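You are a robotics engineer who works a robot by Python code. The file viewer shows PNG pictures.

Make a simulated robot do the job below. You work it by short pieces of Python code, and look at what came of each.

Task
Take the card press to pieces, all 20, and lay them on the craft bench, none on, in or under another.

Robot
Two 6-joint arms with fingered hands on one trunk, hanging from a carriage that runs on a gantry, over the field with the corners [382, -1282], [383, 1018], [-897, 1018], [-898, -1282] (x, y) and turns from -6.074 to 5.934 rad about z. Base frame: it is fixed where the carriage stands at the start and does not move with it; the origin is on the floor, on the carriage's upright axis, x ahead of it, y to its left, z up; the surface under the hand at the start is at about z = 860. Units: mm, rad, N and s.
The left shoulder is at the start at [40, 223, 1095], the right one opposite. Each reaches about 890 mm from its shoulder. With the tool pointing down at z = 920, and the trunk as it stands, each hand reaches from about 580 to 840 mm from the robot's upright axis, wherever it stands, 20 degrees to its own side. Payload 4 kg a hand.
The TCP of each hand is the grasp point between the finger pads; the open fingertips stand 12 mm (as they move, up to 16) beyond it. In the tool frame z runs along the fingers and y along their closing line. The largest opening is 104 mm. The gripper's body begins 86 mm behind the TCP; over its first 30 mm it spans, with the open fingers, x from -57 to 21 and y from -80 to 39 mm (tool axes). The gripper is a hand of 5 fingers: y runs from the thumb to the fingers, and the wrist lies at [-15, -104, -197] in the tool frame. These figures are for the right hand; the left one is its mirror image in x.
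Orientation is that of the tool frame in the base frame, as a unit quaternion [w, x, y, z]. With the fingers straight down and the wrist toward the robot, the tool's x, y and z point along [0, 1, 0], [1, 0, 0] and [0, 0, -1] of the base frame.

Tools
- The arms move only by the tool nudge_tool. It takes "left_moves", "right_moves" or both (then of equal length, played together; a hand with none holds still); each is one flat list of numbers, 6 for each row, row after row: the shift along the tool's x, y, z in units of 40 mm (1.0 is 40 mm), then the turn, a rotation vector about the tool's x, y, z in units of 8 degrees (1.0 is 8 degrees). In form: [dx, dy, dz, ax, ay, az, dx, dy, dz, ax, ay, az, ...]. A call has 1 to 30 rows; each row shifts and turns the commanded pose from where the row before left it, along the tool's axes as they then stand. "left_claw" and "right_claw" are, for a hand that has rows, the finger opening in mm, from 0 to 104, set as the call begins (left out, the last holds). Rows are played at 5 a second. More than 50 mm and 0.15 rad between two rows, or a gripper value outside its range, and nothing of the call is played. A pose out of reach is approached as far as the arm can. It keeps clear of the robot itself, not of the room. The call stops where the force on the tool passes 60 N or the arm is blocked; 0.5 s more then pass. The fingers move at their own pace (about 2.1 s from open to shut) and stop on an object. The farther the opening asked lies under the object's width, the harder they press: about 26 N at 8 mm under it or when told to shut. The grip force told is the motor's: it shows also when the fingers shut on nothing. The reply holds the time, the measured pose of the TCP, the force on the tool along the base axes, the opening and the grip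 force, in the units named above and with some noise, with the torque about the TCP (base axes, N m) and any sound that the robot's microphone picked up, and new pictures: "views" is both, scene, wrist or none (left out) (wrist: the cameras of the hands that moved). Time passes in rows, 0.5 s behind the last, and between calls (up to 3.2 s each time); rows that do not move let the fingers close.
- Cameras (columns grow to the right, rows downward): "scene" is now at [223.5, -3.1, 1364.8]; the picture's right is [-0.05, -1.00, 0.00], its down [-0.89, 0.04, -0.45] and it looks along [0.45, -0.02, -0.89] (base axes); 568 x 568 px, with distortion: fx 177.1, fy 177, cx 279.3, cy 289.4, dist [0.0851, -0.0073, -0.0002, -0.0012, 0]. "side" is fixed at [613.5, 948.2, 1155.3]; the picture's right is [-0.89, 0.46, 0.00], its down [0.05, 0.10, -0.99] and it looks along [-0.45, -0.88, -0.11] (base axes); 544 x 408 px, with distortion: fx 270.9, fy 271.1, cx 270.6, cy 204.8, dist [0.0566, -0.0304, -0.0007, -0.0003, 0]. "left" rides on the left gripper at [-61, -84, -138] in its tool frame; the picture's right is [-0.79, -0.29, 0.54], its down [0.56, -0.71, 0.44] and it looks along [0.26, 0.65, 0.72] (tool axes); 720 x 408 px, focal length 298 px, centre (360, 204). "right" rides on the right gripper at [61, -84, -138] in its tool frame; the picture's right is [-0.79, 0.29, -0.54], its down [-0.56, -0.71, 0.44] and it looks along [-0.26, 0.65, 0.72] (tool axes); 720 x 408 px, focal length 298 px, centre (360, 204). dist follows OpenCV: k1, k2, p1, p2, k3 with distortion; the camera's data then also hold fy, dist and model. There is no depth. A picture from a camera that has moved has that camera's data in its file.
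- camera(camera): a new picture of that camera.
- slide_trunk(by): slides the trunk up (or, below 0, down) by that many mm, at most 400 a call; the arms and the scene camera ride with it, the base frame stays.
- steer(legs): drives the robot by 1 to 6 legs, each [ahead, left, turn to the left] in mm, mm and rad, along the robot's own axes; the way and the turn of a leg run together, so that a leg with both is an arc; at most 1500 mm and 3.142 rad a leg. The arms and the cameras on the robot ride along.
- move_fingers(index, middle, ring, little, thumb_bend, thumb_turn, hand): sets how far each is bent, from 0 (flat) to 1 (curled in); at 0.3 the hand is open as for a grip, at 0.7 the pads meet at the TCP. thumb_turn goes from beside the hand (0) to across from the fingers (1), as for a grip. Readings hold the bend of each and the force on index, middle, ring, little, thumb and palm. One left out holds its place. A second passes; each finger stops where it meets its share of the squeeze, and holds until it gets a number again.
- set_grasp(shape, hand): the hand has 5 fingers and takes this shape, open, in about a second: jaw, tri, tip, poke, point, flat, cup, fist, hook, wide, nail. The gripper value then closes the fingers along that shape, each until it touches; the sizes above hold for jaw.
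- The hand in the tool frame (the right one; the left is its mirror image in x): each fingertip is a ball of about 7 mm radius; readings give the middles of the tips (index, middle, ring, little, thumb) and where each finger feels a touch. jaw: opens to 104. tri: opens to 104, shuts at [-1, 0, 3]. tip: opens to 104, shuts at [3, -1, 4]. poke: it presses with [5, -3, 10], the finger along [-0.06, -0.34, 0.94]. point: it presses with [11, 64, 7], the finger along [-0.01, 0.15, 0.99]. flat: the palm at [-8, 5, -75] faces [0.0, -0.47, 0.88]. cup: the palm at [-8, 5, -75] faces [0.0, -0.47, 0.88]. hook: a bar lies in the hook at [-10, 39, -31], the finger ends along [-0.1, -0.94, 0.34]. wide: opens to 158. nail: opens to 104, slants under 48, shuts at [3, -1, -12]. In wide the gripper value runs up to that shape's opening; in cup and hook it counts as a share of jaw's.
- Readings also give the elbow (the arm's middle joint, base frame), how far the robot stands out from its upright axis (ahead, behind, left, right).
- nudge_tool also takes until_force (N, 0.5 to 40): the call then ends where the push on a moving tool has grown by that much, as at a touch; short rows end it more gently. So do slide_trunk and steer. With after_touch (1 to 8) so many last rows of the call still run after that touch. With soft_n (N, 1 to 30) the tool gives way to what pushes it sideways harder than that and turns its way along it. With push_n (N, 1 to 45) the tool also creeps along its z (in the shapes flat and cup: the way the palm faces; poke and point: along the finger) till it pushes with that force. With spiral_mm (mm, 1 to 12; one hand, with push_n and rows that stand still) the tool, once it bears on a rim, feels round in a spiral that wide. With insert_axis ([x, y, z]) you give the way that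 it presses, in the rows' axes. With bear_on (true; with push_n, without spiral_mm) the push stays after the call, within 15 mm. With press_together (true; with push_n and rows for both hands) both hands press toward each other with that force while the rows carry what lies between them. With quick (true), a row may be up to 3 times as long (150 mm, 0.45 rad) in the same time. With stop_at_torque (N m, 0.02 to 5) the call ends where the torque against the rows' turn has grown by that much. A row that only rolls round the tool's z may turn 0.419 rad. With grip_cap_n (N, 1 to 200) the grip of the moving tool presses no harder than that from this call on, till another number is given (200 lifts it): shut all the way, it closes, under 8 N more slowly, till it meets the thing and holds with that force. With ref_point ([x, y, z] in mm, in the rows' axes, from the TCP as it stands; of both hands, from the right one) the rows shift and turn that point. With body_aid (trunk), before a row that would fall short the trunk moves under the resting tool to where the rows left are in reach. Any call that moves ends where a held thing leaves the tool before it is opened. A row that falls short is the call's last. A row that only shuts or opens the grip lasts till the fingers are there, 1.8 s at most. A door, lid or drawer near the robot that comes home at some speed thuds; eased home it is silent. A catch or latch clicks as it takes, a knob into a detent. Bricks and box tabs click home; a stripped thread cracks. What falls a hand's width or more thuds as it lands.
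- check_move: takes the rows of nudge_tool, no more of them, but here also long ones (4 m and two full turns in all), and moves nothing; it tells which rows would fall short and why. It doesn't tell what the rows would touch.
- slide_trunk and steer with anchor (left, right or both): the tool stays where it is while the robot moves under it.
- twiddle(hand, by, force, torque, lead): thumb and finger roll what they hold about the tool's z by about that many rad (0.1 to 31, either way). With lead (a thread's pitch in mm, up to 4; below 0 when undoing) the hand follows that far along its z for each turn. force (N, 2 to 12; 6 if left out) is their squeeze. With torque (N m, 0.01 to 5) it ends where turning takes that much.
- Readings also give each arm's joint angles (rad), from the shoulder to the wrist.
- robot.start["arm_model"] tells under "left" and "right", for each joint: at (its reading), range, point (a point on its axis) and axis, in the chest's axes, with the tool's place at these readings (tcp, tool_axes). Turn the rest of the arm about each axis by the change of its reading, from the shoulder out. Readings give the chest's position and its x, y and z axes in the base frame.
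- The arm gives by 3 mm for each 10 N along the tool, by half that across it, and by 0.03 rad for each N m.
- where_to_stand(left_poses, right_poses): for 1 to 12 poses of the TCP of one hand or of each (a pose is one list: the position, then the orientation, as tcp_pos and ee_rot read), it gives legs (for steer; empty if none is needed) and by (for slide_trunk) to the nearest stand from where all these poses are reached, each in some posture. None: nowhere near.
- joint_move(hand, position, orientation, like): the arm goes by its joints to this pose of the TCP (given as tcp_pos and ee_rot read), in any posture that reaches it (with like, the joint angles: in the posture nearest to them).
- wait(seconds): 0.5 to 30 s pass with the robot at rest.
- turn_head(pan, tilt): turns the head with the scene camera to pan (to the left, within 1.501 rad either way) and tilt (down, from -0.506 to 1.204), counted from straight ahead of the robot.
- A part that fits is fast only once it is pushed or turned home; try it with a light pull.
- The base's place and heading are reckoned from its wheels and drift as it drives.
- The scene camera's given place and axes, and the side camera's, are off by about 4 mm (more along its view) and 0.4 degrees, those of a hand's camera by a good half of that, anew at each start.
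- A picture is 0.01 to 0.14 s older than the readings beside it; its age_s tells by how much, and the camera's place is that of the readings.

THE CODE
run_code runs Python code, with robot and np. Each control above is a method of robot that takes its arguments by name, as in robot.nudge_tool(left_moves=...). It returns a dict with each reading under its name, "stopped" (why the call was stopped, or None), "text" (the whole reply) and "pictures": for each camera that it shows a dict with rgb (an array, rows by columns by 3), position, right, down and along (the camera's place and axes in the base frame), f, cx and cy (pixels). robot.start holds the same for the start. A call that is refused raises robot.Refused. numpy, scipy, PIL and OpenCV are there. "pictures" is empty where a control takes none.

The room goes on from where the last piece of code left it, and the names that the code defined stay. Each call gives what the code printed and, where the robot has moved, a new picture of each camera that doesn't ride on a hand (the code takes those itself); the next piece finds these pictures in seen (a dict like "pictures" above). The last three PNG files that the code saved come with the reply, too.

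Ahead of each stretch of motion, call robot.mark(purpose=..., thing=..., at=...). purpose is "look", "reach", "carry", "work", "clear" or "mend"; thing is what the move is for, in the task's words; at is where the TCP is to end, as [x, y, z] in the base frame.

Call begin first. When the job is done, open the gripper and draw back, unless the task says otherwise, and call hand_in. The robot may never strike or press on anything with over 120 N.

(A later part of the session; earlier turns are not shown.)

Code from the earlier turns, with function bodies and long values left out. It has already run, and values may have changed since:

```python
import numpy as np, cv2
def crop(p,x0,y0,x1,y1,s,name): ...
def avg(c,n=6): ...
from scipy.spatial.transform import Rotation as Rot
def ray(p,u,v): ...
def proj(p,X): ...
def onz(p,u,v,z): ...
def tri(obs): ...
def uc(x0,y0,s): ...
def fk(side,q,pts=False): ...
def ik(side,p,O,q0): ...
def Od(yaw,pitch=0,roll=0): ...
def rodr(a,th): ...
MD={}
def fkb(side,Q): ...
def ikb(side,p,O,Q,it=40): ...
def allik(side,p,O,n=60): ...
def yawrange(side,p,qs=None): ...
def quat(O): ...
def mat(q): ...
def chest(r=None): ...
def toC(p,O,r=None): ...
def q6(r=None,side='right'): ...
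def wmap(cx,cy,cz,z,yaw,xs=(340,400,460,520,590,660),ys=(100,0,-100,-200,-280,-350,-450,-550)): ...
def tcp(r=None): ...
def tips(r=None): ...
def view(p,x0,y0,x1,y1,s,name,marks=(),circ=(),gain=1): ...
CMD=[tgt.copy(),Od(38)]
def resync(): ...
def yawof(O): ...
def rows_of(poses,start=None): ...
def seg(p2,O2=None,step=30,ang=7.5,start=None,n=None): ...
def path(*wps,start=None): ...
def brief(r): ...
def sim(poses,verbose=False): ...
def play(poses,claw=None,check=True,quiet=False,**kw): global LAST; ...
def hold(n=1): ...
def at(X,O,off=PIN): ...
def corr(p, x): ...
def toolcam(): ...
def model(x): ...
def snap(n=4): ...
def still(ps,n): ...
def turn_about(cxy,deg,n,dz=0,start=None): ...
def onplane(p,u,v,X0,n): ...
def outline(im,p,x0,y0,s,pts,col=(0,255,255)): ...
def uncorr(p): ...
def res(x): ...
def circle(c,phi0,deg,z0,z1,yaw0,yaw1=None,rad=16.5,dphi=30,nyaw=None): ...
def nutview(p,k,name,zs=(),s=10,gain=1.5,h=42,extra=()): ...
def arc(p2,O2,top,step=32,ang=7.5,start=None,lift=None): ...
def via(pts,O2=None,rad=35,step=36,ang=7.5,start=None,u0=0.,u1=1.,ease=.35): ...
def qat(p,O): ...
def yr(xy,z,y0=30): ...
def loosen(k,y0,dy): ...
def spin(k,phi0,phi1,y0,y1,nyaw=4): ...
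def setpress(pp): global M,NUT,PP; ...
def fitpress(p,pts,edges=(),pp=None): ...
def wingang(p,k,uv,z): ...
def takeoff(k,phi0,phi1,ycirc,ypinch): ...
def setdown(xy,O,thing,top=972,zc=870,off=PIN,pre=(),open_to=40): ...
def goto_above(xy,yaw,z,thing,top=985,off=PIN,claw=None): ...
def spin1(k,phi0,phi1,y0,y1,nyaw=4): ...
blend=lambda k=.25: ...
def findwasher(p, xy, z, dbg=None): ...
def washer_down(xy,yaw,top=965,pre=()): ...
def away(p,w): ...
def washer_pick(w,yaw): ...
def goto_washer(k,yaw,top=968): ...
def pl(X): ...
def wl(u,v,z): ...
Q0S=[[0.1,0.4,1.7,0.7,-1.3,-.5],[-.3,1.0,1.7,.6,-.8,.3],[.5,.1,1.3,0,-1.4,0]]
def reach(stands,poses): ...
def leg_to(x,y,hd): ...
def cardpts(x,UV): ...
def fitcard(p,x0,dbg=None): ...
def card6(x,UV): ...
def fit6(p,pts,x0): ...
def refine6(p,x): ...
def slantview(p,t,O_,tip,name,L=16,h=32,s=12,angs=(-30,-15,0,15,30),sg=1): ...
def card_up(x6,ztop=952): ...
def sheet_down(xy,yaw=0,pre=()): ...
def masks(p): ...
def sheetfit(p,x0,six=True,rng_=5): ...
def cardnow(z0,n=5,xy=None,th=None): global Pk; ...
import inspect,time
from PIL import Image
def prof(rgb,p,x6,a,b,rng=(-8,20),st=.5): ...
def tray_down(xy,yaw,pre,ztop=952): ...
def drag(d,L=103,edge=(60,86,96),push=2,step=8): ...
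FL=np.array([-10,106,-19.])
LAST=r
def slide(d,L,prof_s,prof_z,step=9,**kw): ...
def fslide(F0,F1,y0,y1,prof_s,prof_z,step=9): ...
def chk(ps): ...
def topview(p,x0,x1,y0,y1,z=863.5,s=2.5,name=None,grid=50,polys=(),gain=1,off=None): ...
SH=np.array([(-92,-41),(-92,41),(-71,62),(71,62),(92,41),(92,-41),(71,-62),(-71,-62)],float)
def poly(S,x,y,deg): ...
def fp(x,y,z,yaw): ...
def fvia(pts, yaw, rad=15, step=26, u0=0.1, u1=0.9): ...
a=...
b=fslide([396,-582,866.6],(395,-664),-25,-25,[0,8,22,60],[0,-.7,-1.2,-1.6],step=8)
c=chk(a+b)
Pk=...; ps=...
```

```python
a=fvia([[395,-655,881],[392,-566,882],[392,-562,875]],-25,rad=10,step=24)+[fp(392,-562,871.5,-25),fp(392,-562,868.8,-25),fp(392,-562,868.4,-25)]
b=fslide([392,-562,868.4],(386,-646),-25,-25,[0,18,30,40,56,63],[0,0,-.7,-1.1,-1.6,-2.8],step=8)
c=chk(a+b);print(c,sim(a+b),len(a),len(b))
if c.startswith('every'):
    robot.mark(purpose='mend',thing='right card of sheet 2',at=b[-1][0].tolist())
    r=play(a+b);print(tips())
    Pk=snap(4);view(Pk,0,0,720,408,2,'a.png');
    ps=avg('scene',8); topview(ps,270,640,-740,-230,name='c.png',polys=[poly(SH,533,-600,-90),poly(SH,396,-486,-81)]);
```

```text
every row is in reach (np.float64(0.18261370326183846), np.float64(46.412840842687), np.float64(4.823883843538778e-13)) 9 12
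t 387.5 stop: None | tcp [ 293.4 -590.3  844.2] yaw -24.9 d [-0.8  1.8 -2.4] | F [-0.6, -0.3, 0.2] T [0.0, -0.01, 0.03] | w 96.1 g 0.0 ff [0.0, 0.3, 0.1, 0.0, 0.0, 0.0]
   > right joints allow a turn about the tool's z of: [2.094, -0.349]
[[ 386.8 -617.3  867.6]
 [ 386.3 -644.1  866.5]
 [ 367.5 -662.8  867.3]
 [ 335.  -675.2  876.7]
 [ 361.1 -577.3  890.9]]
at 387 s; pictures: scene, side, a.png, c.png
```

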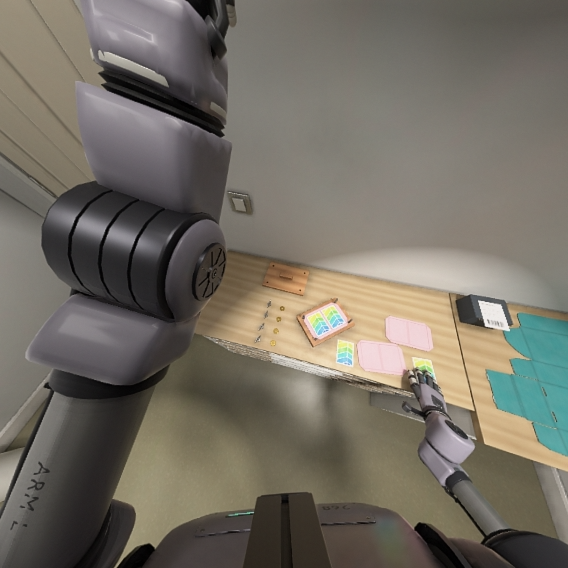

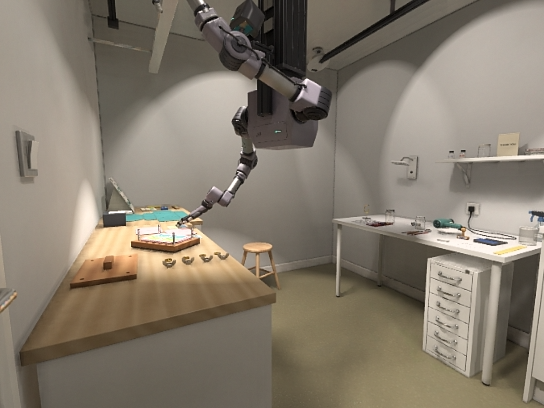

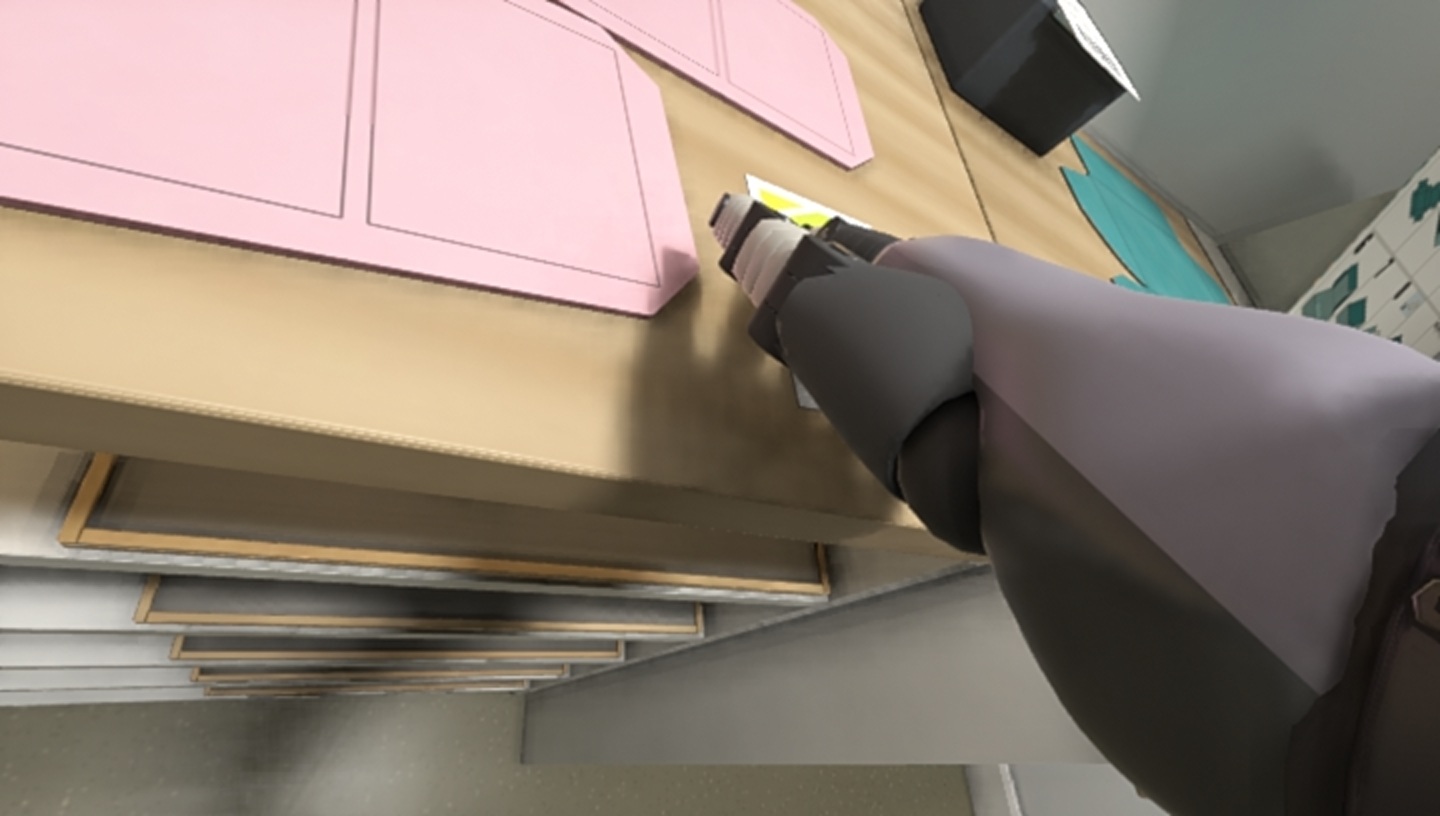

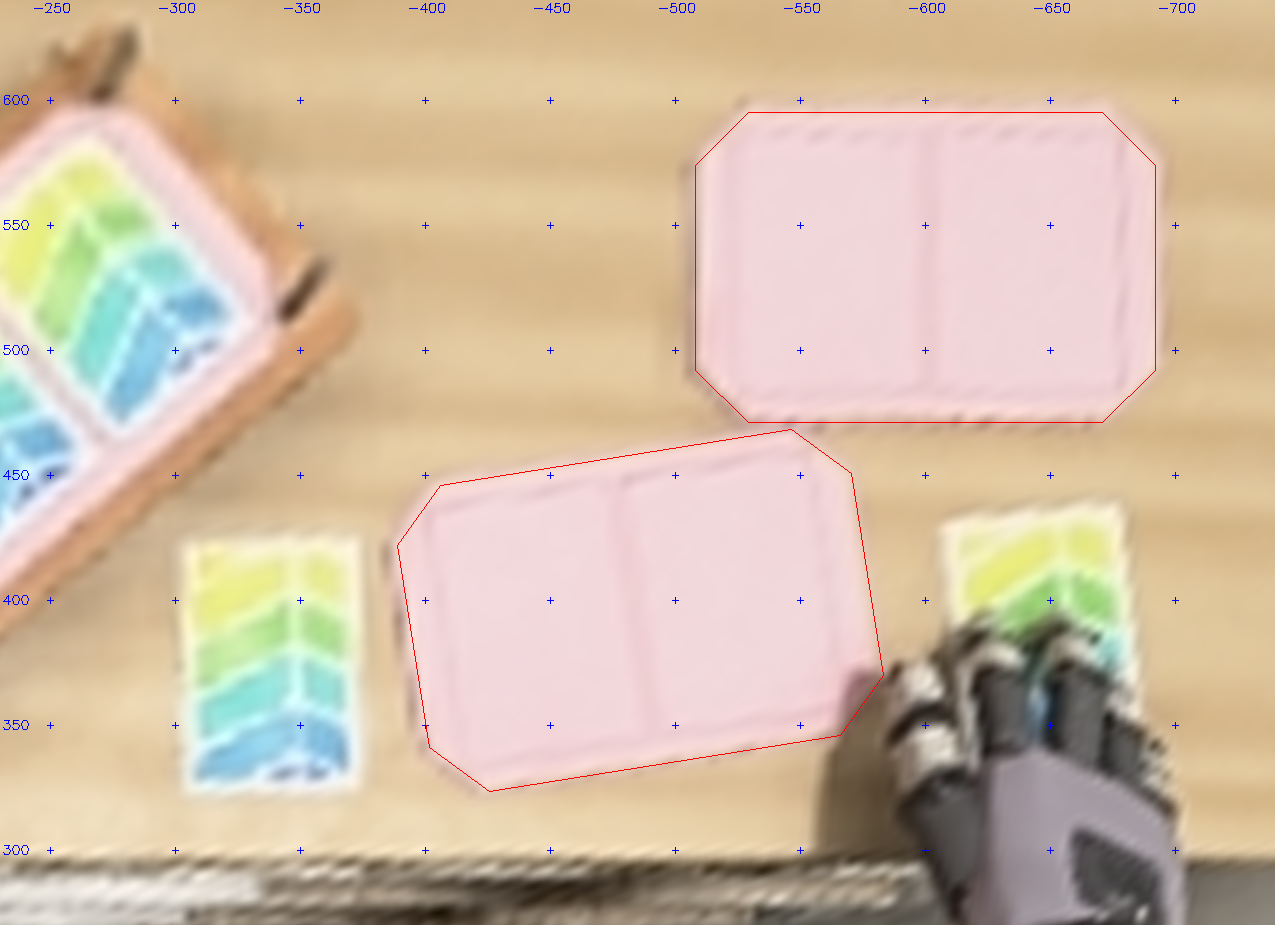

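```python
print(Q0S,MD['left']['rg'].tolist(),q6(side='left'),q6(),LAST['right_fingertips'])
FLL=FL*[-1,1,1]
def ikw(side,stand,poses,seeds):
    x,y,hd,z=stand;A=Rot.from_euler('z',hd,degrees=True).as_matrix();c=np.array([x,y,z],float)
    G=np.array([A.T@(np.array(p,float)-c) for p,O in poses]);Os=np.array([A.T@O for p,O in poses])
    best=np.full(len(G),-1.);bq=np.zeros((len(G),6));bs=np.zeros(len(G))
    for q0 in seeds:
        Q,e,mg,sv=ikb(side,G,Os,np.tile(q0,(len(G),1)),30)
        sc=np.where((e<1)&(Q[:,4]<0),np.minimum(mg,sv/250),-1);m=sc>best
        best[m]=sc[m];bq[m]=Q[m];bs[m]=sv[m]
    return best,bq,bs
qr=np.array([-.4,.2,1.8,-.2,-.8,.4])
RP=[([490,-235,890],Od(40.8,-1)),([490,-235,955],Od(40.8,-1)),([692,-583,866],Od(0,-1)),([692,-583,920],Od(0,-1)),([705,-305,866],Od(0,-1)),([705,-305,940],Od(0,-1)),fp(692,-725,866,-25),fp(692,-725,886,-25),fp(705,-166,866,10),fp(560,-425,866,0)]
for st in [(-15,-160,17,1424),(-15,-160,17,1380),(-15,-160,17,1350),(-15,-160,17,1320),(20,-200,17,1424),(20,-200,17,1390)]:
    b_,q_,s_=ikw('right',st,RP,[qr]);print(st,b_.round(2).tolist(),q_[0].round(2).tolist())
    for pitch in (0,22):
        OL=Od(-49.2,pitch);LP=[(at(wl(-99,0,z),OL,FLL),OL) for z in (895,920)]
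        b_,q_,s_=ikw('left',st,LP,[qr*[1,1,1,-1,1,-1],qr]);print('   L',pitch,b_.round(2).tolist(),q_[0].round(2).tolist())
```

```text
[[0.1, 0.4, 1.7, 0.7, -1.3, -0.5], [-0.3, 1.0, 1.7, 0.6, -0.8, 0.3], [0.5, 0.1, 1.3, 0, -1.4, 0]] [[-1.15192, 2.96706], [-0.40143, 2.56563], [0.03491, 2.51327], [-2.86234, 2.86234], [-2.00713, 2.00713], [-3.00197, 3.00197]] [ 1.9 -0.4  0.7 -0.1 -2.   0.3] [-0.9  0.7  1.8 -0.4 -0.6  1.7] [[14.8, 95.9, -24.2], [-9.7, 106.7, -23.2], [-34.6, 97.5, -23.8], [-59.5, 73.2, -33.0], [40.2, 55.5, -47.2]]
(-15, -160, 17, 1424) [0.38, 0.36, 0.11, 0.23, 0.27, 0.37, 0.22, 0.25, 0.23, 0.35] [-0.04, -0.02, 1.78, 0.26, -1.14, -0.46]
   L 0 [-1.0, -1.0] [0.0, 0.0, 0.0, 0.0, 0.0, 0.0]
   L 22 [-1.0, -1.0] [0.0, 0.0, 0.0, 0.0, 0.0, 0.0]
(-15, -160, 17, 1380) [0.37, 0.32, 0.22, 0.28, 0.34, 0.41, 0.27, 0.28, 0.21, 0.37] [-0.03, -0.03, 1.91, 0.24, -1.27, -0.42]
   L 0 [-1.0, -1.0] [0.0, 0.0, 0.0, 0.0, 0.0, 0.0]
   L 22 [-1.0, -1.0] [0.0, 0.0, 0.0, 0.0, 0.0, 0.0]
(-15, -160, 17, 1350) [0.35, 0.29, 0.26, 0.3, 0.37, 0.42, 0.29, 0.29, 0.19, 0.35] [-0.01, -0.03, 1.99, 0.23, -1.37, -0.4]
   L 0 [-1.0, -1.0] [0.0, 0.0, 0.0, 0.0, 0.0, 0.0]
   L 22 [-1.0, -1.0] [0.0, 0.0, 0.0, 0.0, 0.0, 0.0]
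(-15, -160, 17, 1320) [0.32, 0.27, 0.28, 0.3, 0.4, 0.43, 0.29, 0.28, 0.18, 0.3] [0.02, -0.03, 2.06, 0.23, -1.46, -0.38]
   L 0 [-1.0, -1.0] [0.0, 0.0, 0.0, 0.0, 0.0, 0.0]
   L 22 [-1.0, -1.0] [0.0, 0.0, 0.0, 0.0, 0.0, 0.0]
(20, -200, 17, 1424) [0.21, 0.17, 0.25, 0.31, 0.29, 0.38, 0.28, 0.29, 0.12, 0.34] [-0.1, -0.19, 1.83, 0.12, -1.14, -0.51]
   L 0 [-1.0, -1.0] [0.0, 0.0, 0.0, 0.0, 0.0, 0.0]
   L 22 [-1.0, -1.0] [0.0, 0.0, 0.0, 0.0, 0.0, 0.0]
(20, -200, 17, 1390) [0.19, 0.15, 0.29, 0.33, 0.34, 0.4, 0.3, 0.31, 0.1, 0.36] [-0.09, -0.21, 1.93, 0.1, -1.25, -0.5]
   L 0 [-1.0, -1.0] [0.0, 0.0, 0.0, 0.0, 0.0, 0.0]
   L 22 [-1.0, -1.0] [0.0, 0.0, 0.0, 0.0, 0.0, 0.0]
at 387 s; pictures: none, as the robot has not moved
```

```python
rng=np.random.default_rng(0)
def ikall(side,p,O,n=60,stand=None):
    if stand is None: G,Oc=toC(p,O)
    else:
        x,y,hd,z=stand;A=Rot.from_euler('z',hd,degrees=True).as_matrix();G=A.T@(np.array(p,float)-[x,y,z]);Oc=A.T@O
    rg=MD[side]['rg'];Q0=rng.uniform(rg[:,0],rg[:,1],(n,6))
    Q,e,mg,sv=ikb(side,np.tile(G,(n,1)),np.tile(Oc,(n,1,1)),Q0,50)
    out=[]
    for i in np.argsort(-mg):
        if e[i]<1 and not any(np.abs(Q[i]-o[0]).max()<.2 for o in out): out.append((Q[i],mg[i],sv[i]))
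    return out
for yaw in (-49,-35,-20,-5):
  for pitch in (0,22):
    OL=Od(yaw,pitch);p=at(wl(-99,0,895),OL,FLL)
    print(yaw,pitch,p.round(),[(o[0].round(2).tolist(),round(o[1],2),round(o[2])) for o in ikall('left',p,OL)])
print(MD['left']['pt'],MD['left']['ax'],MD['left']['at'],MD['left']['tcp'])
```

```text
-49 0 [347. -87. 876.] [([-0.12, -0.3, 1.6, -2.82, 1.25, 1.85], np.float64(0.05), 100)]
-49 22 [348. -88. 917.] []
-35 0 [ 332. -108.  876.] []
-35 22 [ 332. -109.  917.] []
-20 0 [ 321. -134.  876.] []
-20 22 [ 322. -134.  917.] []
-5 0 [ 318. -161.  876.] []
-5 22 [ 318. -162.  917.] []
[[ 40.  152.4   0. ]
 [ 40.  223.    0. ]
 [332.3  98.8 135.9]
 [403.1  64.3 202.9]
 [516.1  65.5 390.7]
 [549.2  65.4 346.8]] [[ 0.  -1.   0. ]
 [-0.3  0.   0.9]
 [-0.3 -0.9 -0.1]
 [-0.5  0.3 -0.8]
 [-0.2 -1.  -0.2]
 [-0.6  0.   0.8]] [ 1.9 -0.4  0.7 -0.1 -2.   0.3] [620.5  50.3 193.4]
at 387 s; pictures: none, as the robot has not moved
```

```python
pL=avg('left',12);Image.fromarray(pL['rgb']).resize((1440,816),Image.LANCZOS).save('a.png')
Pk=snap(12);view(Pk,340,80,440,160,12,'b.png',gain=1.6)
res=[]
RP=[([490,-235,890],Od(40.8,-1)),([490,-235,955],Od(40.8,-1)),([692,-583,866],Od(0,-1)),([705,-305,866],Od(0,-1)),([705,-305,940],Od(0,-1)),fp(692,-725,866,-20),fp(705,-166,866,25),fp(560,-425,866,10)]
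LP=[(at(wl(-99,0,z),Od(-49.2,pt),FLL),Od(-49.2,pt)) for z,pt in ((895,25),(915,25),(895,5))]
ql=[np.array([-.1,-.2,1.7,.5,-1.2,-.9]),np.array([-.1,-.2,1.7,-.5,-1.2,1.2]),np.array([0,-.2,1.7,0,-1.6,0.8])]
import itertools
for st in itertools.product((-100,-60,-20,20),(-220,-260,-300,-340),(5,12,19,26),(1380,1424,1460)):
    bl,q_,_=ikw('left',st,LP,ql)
    if bl.min()<0: continue
    br,q2_,_=ikw('right',st,RP,[qr])
    res.append((min(bl.min(),br.min()),st,bl.round(2).tolist(),br.round(2).tolist(),q_[0].round(2).tolist(),q2_[0].round(2).tolist()))
res.sort(key=lambda t:-t[0])
for t in res[:10]: print(t)
print(len(res))
```

```text
(np.float64(-1.0), (-100, -260, 5, 1380), [0.02, 0.01, 0.19], [0.01, -1.0, -1.0, -1.0, -1.0, 0.1, -1.0, 0.3], [0.3, -0.38, 1.6, -0.21, -1.77, -0.91], [0.41, -0.39, 1.25, -0.02, -1.1, -0.57])
(np.float64(-1.0), (-100, -260, 5, 1424), [0.05, 0.04, 0.21], [0.04, -1.0, -1.0, -1.0, -1.0, -1.0, -1.0, 0.31], [0.27, -0.35, 1.5, -0.18, -1.65, -0.9], [0.42, -0.36, 1.1, 0.02, -0.97, -0.58])
(np.float64(-1.0), (-100, -260, 5, 1460), [0.08, 0.06, 0.23], [0.07, 0.02, -1.0, -1.0, -1.0, -1.0, -1.0, 0.3], [0.26, -0.32, 1.4, -0.15, -1.54, -0.89], [0.45, -0.33, 0.94, 0.05, -0.84, -0.59])
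(np.float64(-1.0), (-100, -300, 5, 1380), [0.13, 0.12, 0.32], [-1.0, -1.0, -1.0, -1.0, -1.0, 0.19, -1.0, 0.2], [0.31, -0.27, 1.63, -0.1, -1.81, -0.91], [0.0, 0.0, 0.0, 0.0, 0.0, 0.0])
(np.float64(-1.0), (-100, -300, 5, 1424), [0.15, 0.14, 0.33], [-1.0, -1.0, -1.0, -1.0, -1.0, -1.0, -1.0, 0.22], [0.28, -0.25, 1.53, -0.08, -1.68, -0.91], [0.0, 0.0, 0.0, 0.0, 0.0, 0.0])
(np.float64(-1.0), (-100, -300, 5, 1460), [0.17, 0.16, 0.33], [0.01, -1.0, -1.0, -1.0, -1.0, -1.0, -1.0, 0.24], [0.27, -0.23, 1.43, -0.06, -1.57, -0.9], [0.5, -0.39, 0.82, -0.03, -0.76, -0.52])
(np.float64(-1.0), (-100, -300, 12, 1424), [0.04, 0.02, 0.2], [0.08, 0.03, -1.0, -1.0, -1.0, 0.15, -1.0, 0.33], [0.34, -0.37, 1.39, -0.17, -1.63, -0.98], [0.39, -0.33, 1.16, -0.02, -0.96, -0.46])
(np.float64(-1.0), (-100, -300, 12, 1460), [0.06, 0.05, 0.22], [0.1, 0.06, -1.0, -1.0, -1.0, -1.0, -1.0, 0.3], [0.34, -0.34, 1.29, -0.15, -1.52, -0.97], [0.41, -0.3, 1.01, 0.01, -0.83, -0.47])
(np.float64(-1.0), (-100, -340, 5, 1380), [0.17, 0.11, 0.38], [-1.0, -1.0, -1.0, -1.0, -1.0, 0.23, -1.0, 0.11], [0.31, -0.16, 1.65, 0.01, -1.83, -0.9], [0.0, 0.0, 0.0, 0.0, 0.0, 0.0])
(np.float64(-1.0), (-100, -340, 5, 1424), [0.26, 0.24, 0.41], [-1.0, -1.0, -1.0, -1.0, -1.0, -1.0, -1.0, 0.14], [0.29, -0.14, 1.54, 0.03, -1.7, -0.91], [0.0, 0.0, 0.0, 0.0, 0.0, 0.0])
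47
at 387 s; pictures: a.png, b.png
```

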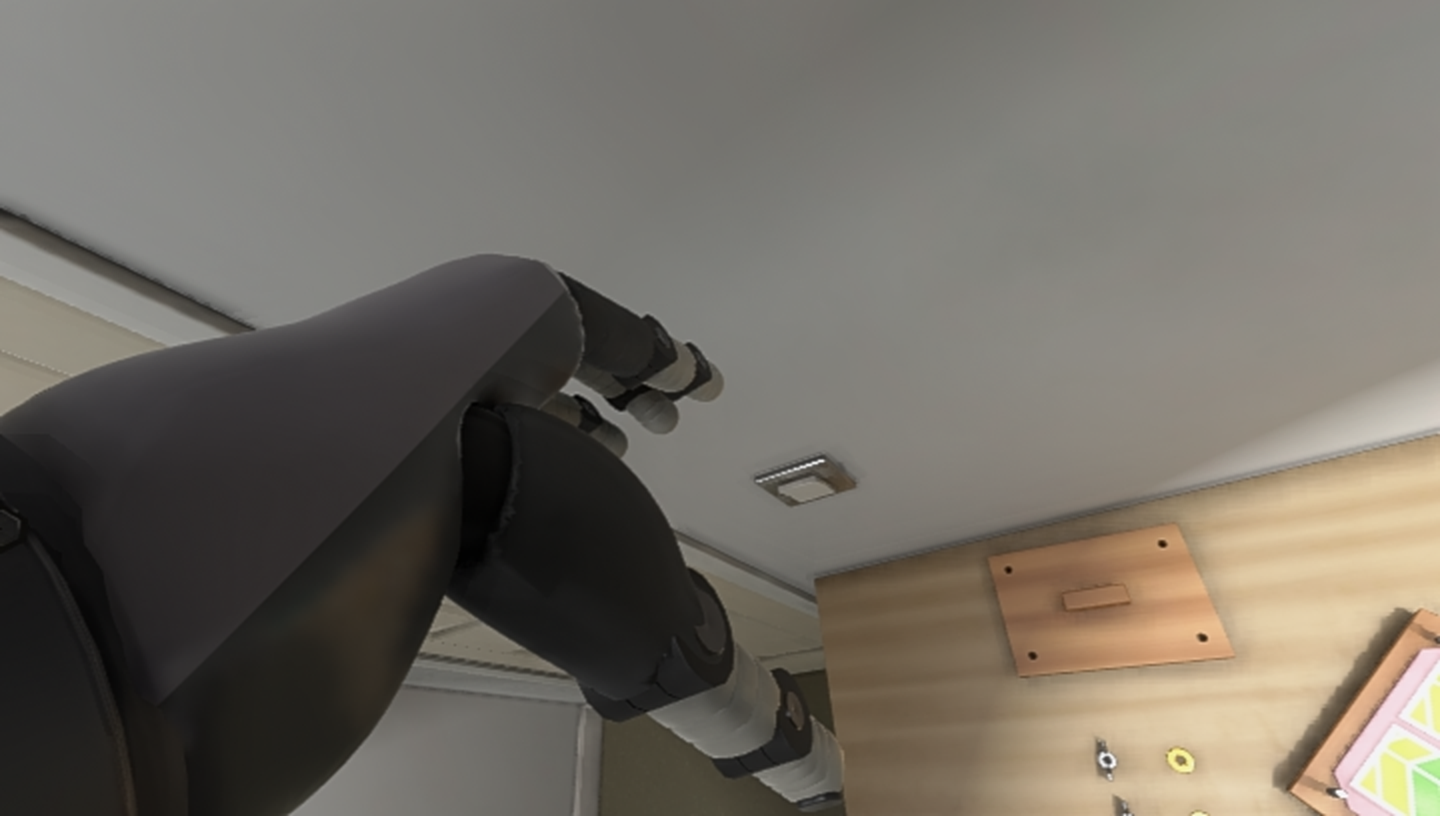

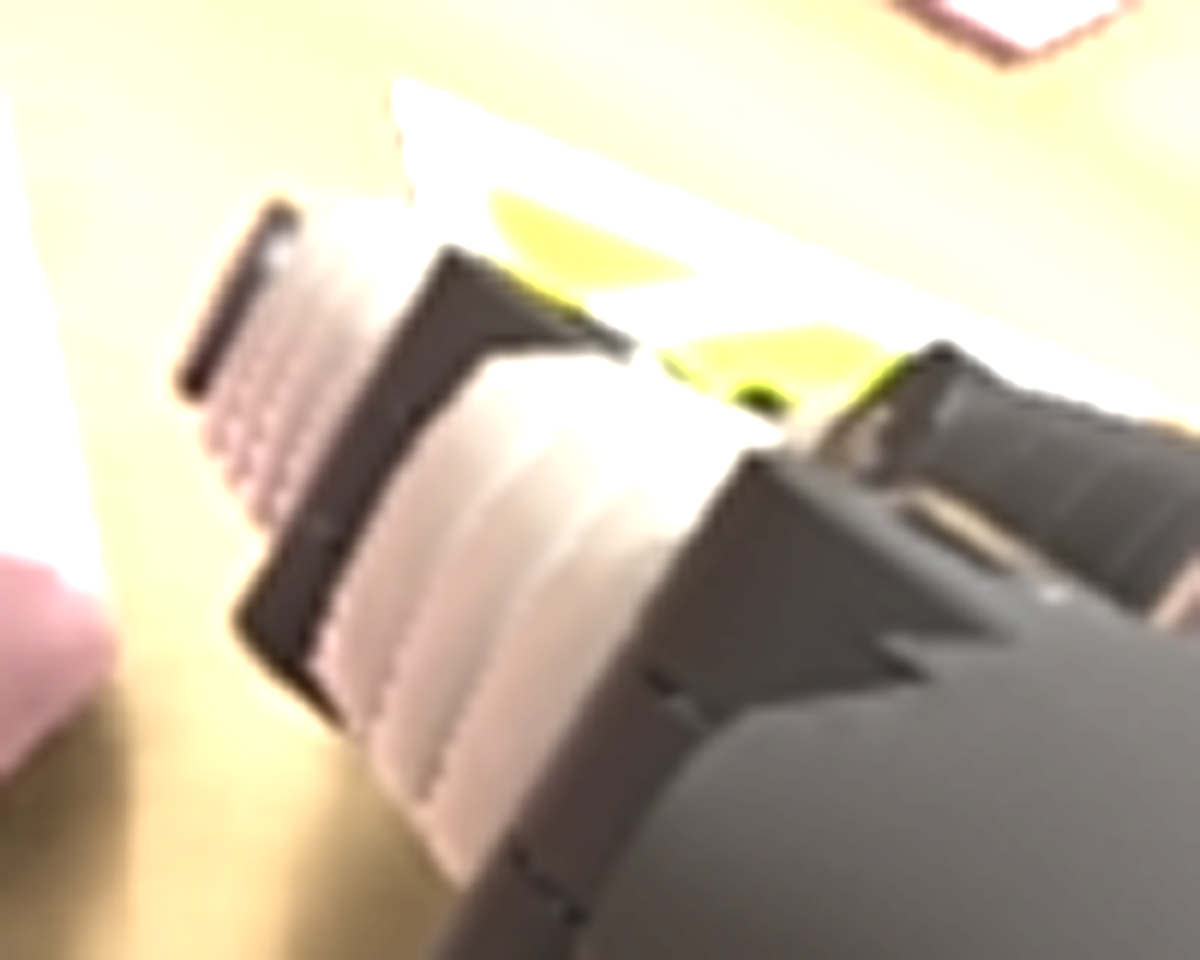

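```python
JL=np.array([-7.5,18,4.])
for yaw in (-80,-65,-49,-30):
  for pitch in (-37,-25):
    OL=Od(yaw,pitch);p=at(wl(-99,0,895),OL,JL)
    print(yaw,pitch,p.round(),[(o[0].round(2).tolist(),round(o[1],2),round(o[2])) for o in ikall('left',p,OL)], '|',[(o[0].round(2).tolist(),round(o[1],2),round(o[2])) for o in ikall('left',p,OL,stand=(0,-220,17,1424))])
```

```text
-80 -37 [ 429. -143.  887.] [([0.41, -0.19, 0.55, -1.98, 1.36, 1.01], np.float64(0.21), 49), ([0.36, -0.29, 1.01, 1.02, -1.48, -1.74], np.float64(0.11), 62)] | [([0.38, -0.09, 0.64, -1.93, 1.45, 1.03], np.float64(0.31), 57), ([0.33, -0.18, 1.09, 1.11, -1.57, -1.71], np.float64(0.22), 68)]
-80 -25 [ 429. -142.  891.] [([0.34, -0.23, 0.82, -2.25, 1.35, 1.24], np.float64(0.18), 70), ([0.31, -0.39, 1.17, 0.71, -1.51, -1.62], np.float64(0.01), 82)] | [([0.31, -0.12, 0.9, -2.17, 1.44, 1.24], np.float64(0.28), 77), ([0.28, -0.28, 1.27, 0.81, -1.6, -1.6], np.float64(0.12), 88)]
-65 -37 [ 424. -142.  887.] [([0.18, -0.21, 0.88, -1.93, 1.19, 1.15], np.float64(0.19), 72), ([0.14, -0.33, 1.3, 0.98, -1.32, -1.62], np.float64(0.07), 82)] | [([0.16, -0.11, 0.94, -1.85, 1.26, 1.16], np.float64(0.3), 77), ([0.13, -0.2, 1.37, 1.1, -1.38, -1.59], np.float64(0.2), 84)]
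-65 -25 [ 423. -141.  891.] [([0.15, -0.25, 1.07, -2.24, 1.19, 1.39], np.float64(0.15), 84)] | [([0.14, -0.13, 1.13, -2.14, 1.26, 1.39], np.float64(0.27), 88), ([0.11, -0.31, 1.48, 0.76, -1.44, -1.47], np.float64(0.09), 96)]
-49 -37 [ 419. -143.  887.] [([-0.02, -0.27, 1.1, -1.89, 0.95, 1.19], np.float64(0.13), 71)] | [([-0.02, -0.15, 1.15, -1.81, 1.02, 1.22], np.float64(0.25), 76), ([-0.06, -0.26, 1.56, 1.03, -1.15, -1.51], np.float64(0.14), 82)]
-49 -25 [ 418. -142.  891.] [([-0.02, -0.3, 1.26, -2.27, 0.97, 1.5], np.float64(0.1), 77)] | [([-0.03, -0.17, 1.32, -2.16, 1.04, 1.52], np.float64(0.23), 80), ([-0.05, -0.39, 1.64, 0.66, -1.23, -1.37], np.float64(0.01), 94)]
-30 -37 [ 413. -146.  887.] [([-0.2, -0.4, 1.22, -1.79, 0.65, 1.07], np.float64(0.0), 52)] | [([-0.21, -0.27, 1.3, -1.75, 0.71, 1.17], np.float64(0.14), 56), ([-0.24, -0.4, 1.69, 0.92, -0.86, -1.5], np.float64(0.0), 71)]
-30 -25 [ 412. -145.  891.] [] | [([-0.2, -0.26, 1.46, -2.23, 0.74, 1.64], np.float64(0.14), 59)]
at 387 s; pictures: none, as the robot has not moved
```

```python
def tcpL(r=None):
    r=r or LAST; return np.array(r['left_tcp_pos'],float),mat(r['left_ee_rot'])
def tipsL(r=None):
    r=r or LAST; p,O=tcpL(r); return np.array(r['left_fingertips'])@O.T+p
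CL=list(tcpL());print(CL,yawof(CL[1]))
def simL(poses,verbose=False):
    q=q6(side='left')[None];worst=(9,999,0)
    for p,O in poses:
        q,e,mg,sv=ikb('left',*toC(p,O),q,12)
        worst=(min(worst[0],mg[0]),min(worst[1],sv[0]),max(worst[2],e[0]))
        if verbose: print(p.round(),q[0].round(2).tolist(),mg.round(2).tolist(),sv.round(),e.round(1))
    return np.round(worst,2).tolist(),q[0].round(2).tolist()
def chkL(ps):
    k=max(1,int(np.ceil(len(ps)/30)));q=ps[k-1::k]
    if len(ps)%k: q=q[:29]+[ps[-1]]
    return robot.check_move(left_moves=rows_of(q,start=tuple(CL)))['text'].split('\n')[0]
for yaw,pitch in ((-80,-37),(-80,-30),(-90,-30),(-70,-35)):
    OL=Od(yaw,pitch);pe=at(wl(-99,0,895),OL,JL)
    for mid in ([560,160,1250],[520,120,1100]):
        ps=via([mid,pe+[-8,45,45]],OL,rad=250,step=38,ang=7,start=tuple(CL),u0=0,u1=.95)
        ps+=path((pe,OL,15),start=ps[-1])
        print(yaw,pitch,mid,len(ps),simL(ps),chkL(ps))
```

```text
[array([ 563.9,   67.9, 1617.2]), array([[-0.3,  1. ,  0. ],
       [ 1. ,  0.3, -0. ],
       [-0. ,  0. , -1. ]])] 16.925282180703363
-80 -37 [560, 160, 1250] 27 ([0.0, 61.69, 13.18], [0.36, -0.29, 1.01, 1.02, -1.48, -1.74]) left hand would fall short: row 2, 3, 4, 5, 6, 7, 8, 9, 10, 11, 12, 13, 14, 15, 16, 17, 18, 19, 20, 21, 22, 24, 26 (row 2: joint 5 at its end (1 is at the shoulder); short by 24.0 mm and 0.052 rad; another posture of the arm reaches the last pose; with body_aid the robot looks for a place from which the rows are in reach)
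-80 -37 [520, 120, 1100] 27 ([0.0, 61.69, 20.61], [0.36, -0.29, 1.01, 1.02, -1.48, -1.74]) left hand would fall short: row 1, 2, 3, 4, 5, 6, 7, 8, 9, 10, 11, 12, 13, 14, 15, 16, 17, 18, 19, 20, 21, 22, 24, 26 (row 1: joint 2, 5 at its end (1 is at the shoulder); short by 5.0 mm and 0.017 rad; another posture of the arm reaches the last pose; with body_aid the robot looks for a place from which the rows are in reach)
-80 -30 [560, 160, 1250] 27 ([0.0, 68.07, 14.21], [0.32, -0.35, 1.12, 0.84, -1.5, -1.66]) left hand would fall short: row 2, 3, 4, 5, 6, 7, 8, 9, 10, 11, 12, 13, 14, 15, 16, 17, 18, 19, 20, 21, 22, 24, 26 (row 2: joint 5 at its end (1 is at the shoulder); short by 23.0 mm and 0.052 rad; another posture of the arm reaches the last pose; with body_aid the robot looks for a place from which the rows are in reach)
-80 -30 [520, 120, 1100] 27 ([0.0, 69.3, 21.91], [0.32, -0.35, 1.12, 0.84, -1.5, -1.66]) left hand would fall short: row 1, 2, 3, 4, 5, 6, 7, 8, 9, 10, 11, 12, 13, 14, 15, 16, 17, 18, 19, 20, 21, 22, 24, 26 (row 1: joint 2, 5 at its end (1 is at the shoulder); short by 5.0 mm and 0.017 rad; another posture of the arm reaches the last pose; with body_aid the robot looks for a place from which the rows are in reach)
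-90 -30 [560, 160, 1250] 27 ([0.0, 51.33, 15.44], [0.48, -0.34, 0.86, 0.86, -1.57, -1.77]) left hand would fall short: row 2, 3, 4, 5, 6, 7, 8, 9, 10, 11, 12, 13, 15, 16, 17, 18, 19, 20, 21, 22, 24, 27 (row 2: joint 5 at its end (1 is at the shoulder); short by 23.0 mm and 0.052 rad; another posture of the arm reaches the last pose; with body_aid the robot looks for a place from which the rows are in reach)
-90 -30 [520, 120, 1100] 27 ([0.0, 51.33, 24.01], [0.48, -0.34, 0.86, 0.86, -1.57, -1.77]) left hand would fall short: row 1, 2, 3, 4, 5, 6, 7, 8, 9, 10, 11, 12, 13, 14, 15, 16, 17, 18, 19, 20, 21, 22, 24, 27 (row 1: joint 2, 5 at its end (1 is at the shoulder); short by 5.0 mm and 0.017 rad; another posture of the arm reaches the last pose; with body_aid the robot looks for a place from which the rows are in reach)
-70 -35 [560, 160, 1250] 27 ([0.0, 68.56, 12.11], [0.2, -0.33, 1.24, 0.94, -1.39, -1.63]) left hand would fall short: row 2, 3, 4, 5, 6, 7, 8, 9, 10, 11, 12, 13, 14, 15, 16, 17, 18, 19, 20, 21, 22, 23, 24, 25, 26, 27 (row 2: joint 5 at its end (1 is at the shoulder); short by 23.0 mm and 0.052 rad; the last pose is in reach with the trunk moved by -550.0 mm; with body_aid the robot looks for a place from which the rows are in reach)
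-70 -35 [520, 120, 1100] 27 ([0.0, 69.78, 19.38], [0.2, -0.33, 1.24, 0.94, -1.39, -1.63]) left hand would fall short: row 1, 2, 3, 4, 5, 6, 7, 8, 9, 10, 11, 12, 13, 14, 15, 16, 17, 18, 19, 20, 21, 22, 23, 24, 25, 26, 27 (row 1: joint 2, 5 at its end (1 is at the shoulder); short by 5.0 mm and 0.017 rad; the last pose is in reach with the trunk moved by -550.0 mm; with body_aid the robot looks for a place from which the rows are in reach)
at 387 s; pictures: scene, side
```

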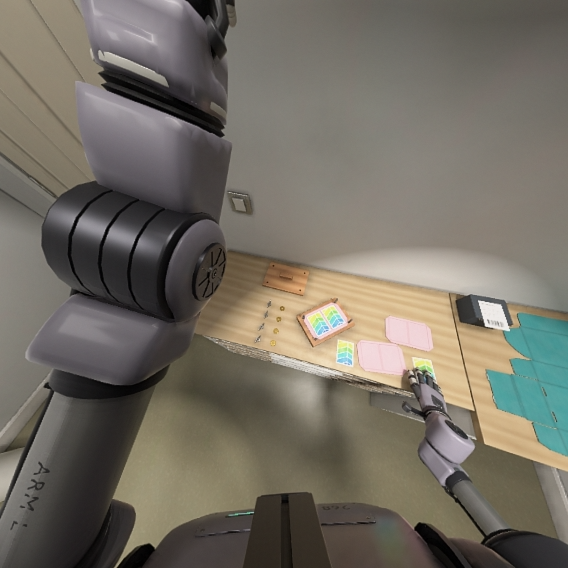

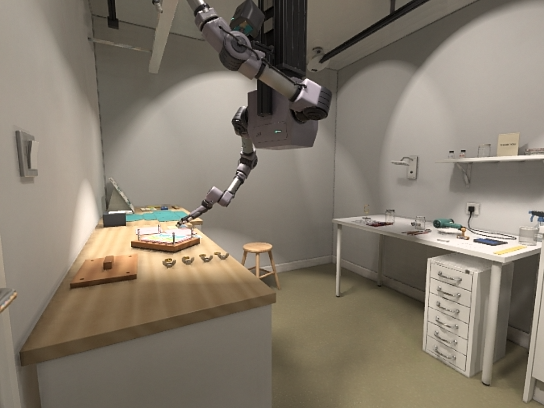

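```python
def fkW(side,Q):
    T,O,J,Pp=fkb(side,np.atleast_2d(Q));c,A=chest()
    return [(A@t+c,A@o) for t,o in zip(T,O)],[(A@p.T).T+c for p in Pp]
def jpath(q0,q1,n,bulge=(0,0,0,0,0,0),side='left',start=None,end=None):
    u=np.linspace(0,1,n+1);s=u-.5*np.sin(2*np.pi*u)/(2*np.pi)
    Q=q0+np.outer(s,q1-q0)+np.outer(np.sin(np.pi*s),bulge)
    ps,_=fkW(side,Q)
    if start is not None:
        d=start[0]-ps[0][0];rv=Rot.from_matrix(start[1]@ps[0][1].T).as_rotvec()
        ps=[(p+d*(1-w),Rot.from_rotvec(rv*(1-w)).as_matrix()@O) for (p,O),w in zip(ps,s)]
    return ps[1:]
q0=q6(side='left')
print(fkW('left',q0)[0],CL)
for yaw,pitch in ((-80,-37),(-80,-30),(-90,-37),(-90,-30),(-70,-35),(-100,-35)):
    OL=Od(yaw,pitch);pe=at(wl(-99,0,895),OL,JL);ph=pe+[-8,50,45]
    sol=[o for o in ikall('left',ph,OL) if o[0][4]<0]
    if not sol: print(yaw,pitch,'none');continue
    ps=jpath(q0,sol[0][0],24,(0,.25,.2,0,0,0),start=CL)
    ps+=path((pe,OL,15),start=ps[-1])
    print(yaw,pitch,len(ps),simL(ps),chkL(ps))
```

```text
[(array([ 564. ,   67.8, 1617.2]), array([[-0.3,  1. , -0. ],
       [ 1. ,  0.3, -0. ],
       [-0. , -0. , -1. ]]))] [array([ 563.9,   67.9, 1617.2]), array([[-0.3,  1. ,  0. ],
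       [ 1. ,  0.3, -0. ],
       [-0. ,  0. , -1. ]])]
-80 -37 29 ([0.04, 53.34, 0.0], [0.36, -0.29, 1.01, 1.02, -1.48, -1.74]) left hand would fall short: row 23, 24, 25, 26, 27, 28, 29 (row 23: the arm would meet the robot's body; short by 14.0 mm and 0.035 rad; another posture of the arm reaches the last pose; with body_aid the robot looks for a place from which the rows are in reach)
-80 -30 29 ([0.04, 53.56, 0.0], [0.32, -0.35, 1.12, 0.84, -1.5, -1.66]) left hand would fall short: row 21, 22, 23, 24, 25, 26, 27, 28, 29 (row 21: the arm would meet the robot's body; short by 15.0 mm and 0.035 rad; another posture of the arm reaches the last pose; with body_aid the robot looks for a place from which the rows are in reach)
-90 -37 29 ([0.04, 28.41, 0.0], [0.57, -0.28, 0.65, 1.04, -1.54, -1.89]) left hand would fall short: row 26, 27, 28, 29 (row 26: the arm would meet the robot's body; short by 9.0 mm and 0.0 rad; another posture of the arm reaches the last pose; with body_aid the robot looks for a place from which the rows are in reach)
-90 -30 29 ([0.04, 51.33, 0.0], [0.48, -0.34, 0.86, 0.86, -1.57, -1.77]) left hand would fall short: row 23, 24, 25, 26, 27, 28, 29 (row 23: the arm would meet the robot's body; short by 23.0 mm and 0.052 rad; another posture of the arm reaches the last pose; with body_aid the robot looks for a place from which the rows are in reach)
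-70 -35 29 ([0.04, 53.73, 0.0], [0.2, -0.33, 1.24, 0.94, -1.39, -1.63]) left hand would fall short: row 21, 22, 23, 24, 25, 26, 27, 28, 29 (row 21: the arm would meet the robot's body; short by 23.0 mm and 0.035 rad; the last pose is in reach with the trunk moved by -550.0 mm; with body_aid the robot looks for a place from which the rows are in reach)
-100 -35 29 ([0.0, 2.92, 29.53], [0.72, -0.3, 0.43, 0.95, -1.59, -1.98]) left hand would fall short: row 28, 29 (row 28: the arm is stretched; short by 12.0 mm and 0.0 rad; the last pose is in reach with the trunk moved by -150.0 mm; with body_aid the robot looks for a place from which the rows are in reach)
at 387 s; pictures: scene, side
```

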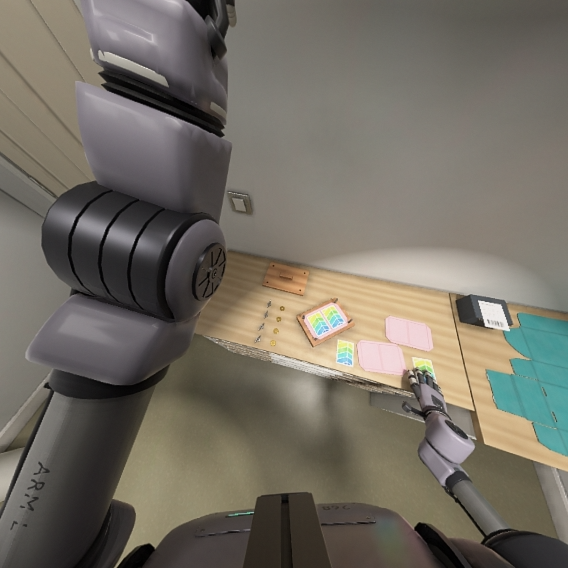

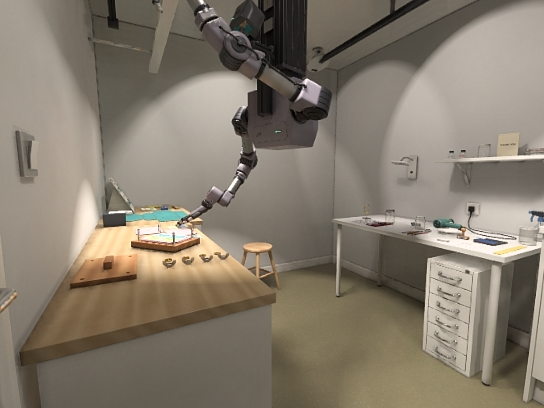

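```python
import re
lim={}
for q1 in (-.9,-.6,-.3,0,.2,.4,.6):
    qa=np.array([q1,.2,1.5,.5,-1.3,-.8])
    ps=jpath(q0,qa,12,(0,.2,.1,0,0,0),start=CL)
    q2s=np.linspace(.1,-.39,18)
    ps+=fkW('left',np.array([[q1,v,1.5,.5,-1.3,-.8] for v in q2s]))[0]
    try: t=chkL(ps)
    except Exception as e: t=str(e)
    m=re.search(r'row (\d+)',t);k=int(m.group(1)) if m else None
    print(q1,k,(q2s[k-13].round(3) if k and k>12 else None),t[:140])
```

```text
-0.9 23 -0.188 left hand would fall short: row 23, 24, 25, 26, 27, 28, 29, 30 (row 23: the arm would meet the robot's body; short by 6.0 mm and 0.017 rad; 
-0.6 23 -0.188 left hand would fall short: row 23, 24, 25, 26, 27, 28, 29, 30 (row 23: the arm would meet the robot's body; short by 9.0 mm and 0.017 rad; 
-0.3 24 -0.217 left hand would fall short: row 24, 25, 26, 27, 28, 29, 30 (row 24: the arm would meet the robot's body; short by 13.0 mm and 0.017 rad; ano
0 24 -0.217 left hand would fall short: row 24, 25, 26, 27, 28, 29, 30 (row 24: the arm would meet the robot's body; short by 9.0 mm and 0.017 rad; anot
0.2 24 -0.217 left hand would fall short: row 24, 25, 26, 27, 28, 29, 30 (row 24: the arm would meet the robot's body; short by 14.0 mm and 0.017 rad; ano
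0.4 25 -0.246 left hand would fall short: row 25, 26, 27, 28, 29, 30 (row 25: the arm would meet the robot's body; short by 11.0 mm and 0.017 rad; another
0.6 28 -0.332 left hand would fall short: row 28, 29, 30 (row 28: the arm would meet the robot's body; short by 19.0 mm and 0.035 rad; another posture of
at 387 s; pictures: scene, side
```

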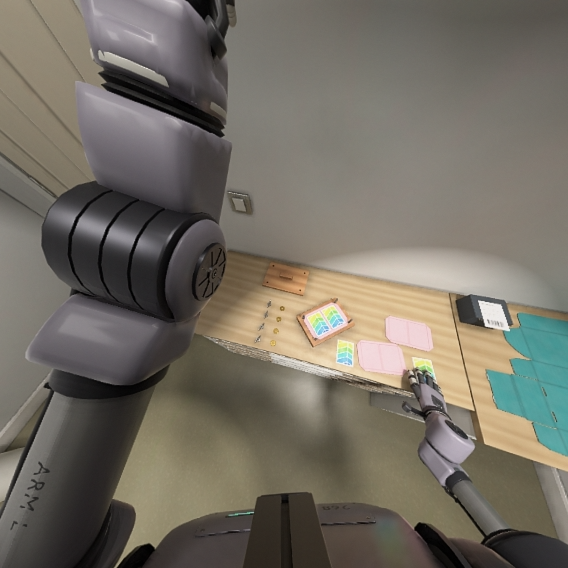

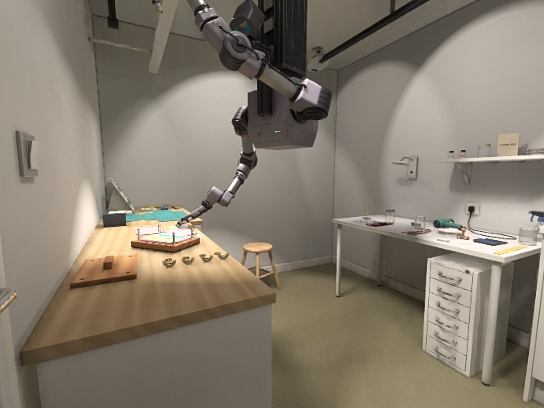

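```python
def q2lim(q1): return np.interp(q1,[-1,-.6,.2,.4,.6,.8],[-.15,-.16,-.185,-.215,-.30,-.4])
def ikS(side,stands,poses,seeds,sgn=-1):
    st=np.array(stands,float);A=Rot.from_euler('z',st[:,2:3],degrees=True).as_matrix();c=np.c_[st[:,:2],st[:,3]]
    Pw=np.array([p for p,O in poses],float);Ow=np.array([O for p,O in poses])
    G=np.einsum('nji,nmj->nmi',A,Pw[None]-c[:,None]).reshape(-1,3);Os=np.einsum('nji,mjk->nmik',A,Ow).reshape(-1,3,3)
    best=np.full(len(G),-1.);bq=np.zeros((len(G),6))
    for q0_ in seeds:
        Q,e,mg,sv=ikb(side,G,Os,np.tile(q0_,(len(G),1)),26)
        sc=np.where((e<1)&(Q[:,4]*sgn>0),np.minimum(np.minimum(mg,sv/250),Q[:,1]-q2lim(Q[:,0])),-1);m=sc>best
        best[m]=sc[m];bq[m]=Q[m]
    return best.reshape(len(st),-1),bq.reshape(len(st),-1,6)
STS=list(itertools.product((-60,-30,0,30,60),(-160,-190,-220,-250,-280),(8,14,20,26,32),(1340,1380,1424)))
RP=[([490,-235,890],Od(40.8,-1)),([490,-235,955],Od(40.8,-1)),([692,-583,866],Od(0,-1)),([705,-305,866],Od(10,-1)),([705,-305,940],Od(10,-1))]
t0=time.time()
br,qrr=ikS('right',STS,RP,[qr])
LO=[(y,p) for y in (-70,-80,-90) for p in (-30,-36)]
LP=[(at(wl(-99,0,z),Od(y,p),JL),Od(y,p)) for y,p in LO for z in (895,925)]
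bl,qll=ikS('left',STS,LP,[np.array([.36,-.2,1.1,1,-1.48,-1.7])]);bl=bl.reshape(len(STS),-1,2).min(2)
bl2,qll2=ikS('left',STS,LP,[np.array([.36,-.1,.8,-2,1.4,1.1])],sgn=1);bl2=bl2.reshape(len(STS),-1,2).min(2)
print(time.time()-t0)
for B_ in (bl,bl2):
    sc=np.minimum(br.min(1),B_.max(1))
    for i in np.argsort(-sc)[:8]: print(STS[i],sc[i].round(3),br[i].round(2).tolist(),B_[i].round(2).tolist())
    print()
```

```text
3.0799593925476074
(-60, -220, 20, 1340) 0.033 [0.08, 0.07, 0.26, 0.33, 0.4] [-0.17, -0.12, -0.1, -0.05, -0.02, 0.03]
(-60, -280, 26, 1380) 0.032 [0.05, 0.03, 0.27, 0.28, 0.38] [-0.06, -0.01, 0.03, -1.0, -1.0, -1.0]
(-60, -220, 20, 1380) 0.026 [0.09, 0.08, 0.19, 0.24, 0.37] [-0.13, -0.08, -0.06, -0.01, 0.03, -1.0]
(-60, -190, 14, 1340) 0.02 [0.04, 0.03, 0.16, 0.25, 0.35] [-0.15, -0.1, -0.1, -0.05, -0.03, 0.02]
(-60, -280, 26, 1340) 0.02 [0.04, 0.02, 0.31, 0.35, 0.41] [-0.09, -0.04, -0.01, 0.04, -1.0, -1.0]
(-60, -250, 26, 1340) 0.016 [0.13, 0.12, 0.29, 0.37, 0.42] [-0.17, -0.12, -0.09, -0.03, 0.02, -1.0]
(-30, -220, 20, 1380) 0.004 [0.04, 0.02, 0.26, 0.33, 0.37] [-0.16, -0.1, -0.11, -0.06, -0.05, 0.0]
(-30, -220, 20, 1424) 0.004 [0.06, 0.04, 0.19, 0.25, 0.36] [-0.12, -0.07, -0.07, -0.02, 0.0, -1.0]

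(-60, -250, 26, 1340) 0.104 [0.13, 0.12, 0.29, 0.37, 0.42] [0.01, 0.03, 0.08, 0.1, -1.0, -1.0]
(-60, -190, 20, 1340) 0.09 [0.18, 0.18, 0.22, 0.34, 0.41] [-0.05, -0.03, 0.0, 0.03, 0.08, 0.09]
(-60, -160, 14, 1340) 0.081 [0.13, 0.13, 0.08, 0.26, 0.36] [-0.03, -0.01, 0.0, 0.02, 0.07, 0.09]
(-30, -190, 20, 1380) 0.08 [0.14, 0.13, 0.23, 0.34, 0.41] [-0.05, -0.03, -0.02, 0.01, 0.05, 0.08]
(-60, -220, 20, 1380) 0.076 [0.09, 0.08, 0.19, 0.24, 0.37] [0.03, 0.04, 0.09, 0.12, -1.0, -1.0]
(-30, -280, 32, 1340) 0.075 [0.11, 0.1, 0.29, 0.39, 0.43] [-0.02, 0.0, 0.04, 0.08, -1.0, -1.0]
(-60, -250, 26, 1424) 0.071 [0.14, 0.13, 0.17, 0.18, 0.35] [0.07, -1.0, -1.0, -1.0, -1.0, -1.0]
(-60, -220, 20, 1340) 0.069 [0.08, 0.07, 0.26, 0.33, 0.4] [0.01, 0.03, 0.07, 0.09, 0.14, 0.07]
at 387 s; pictures: none, as the robot has not moved
```

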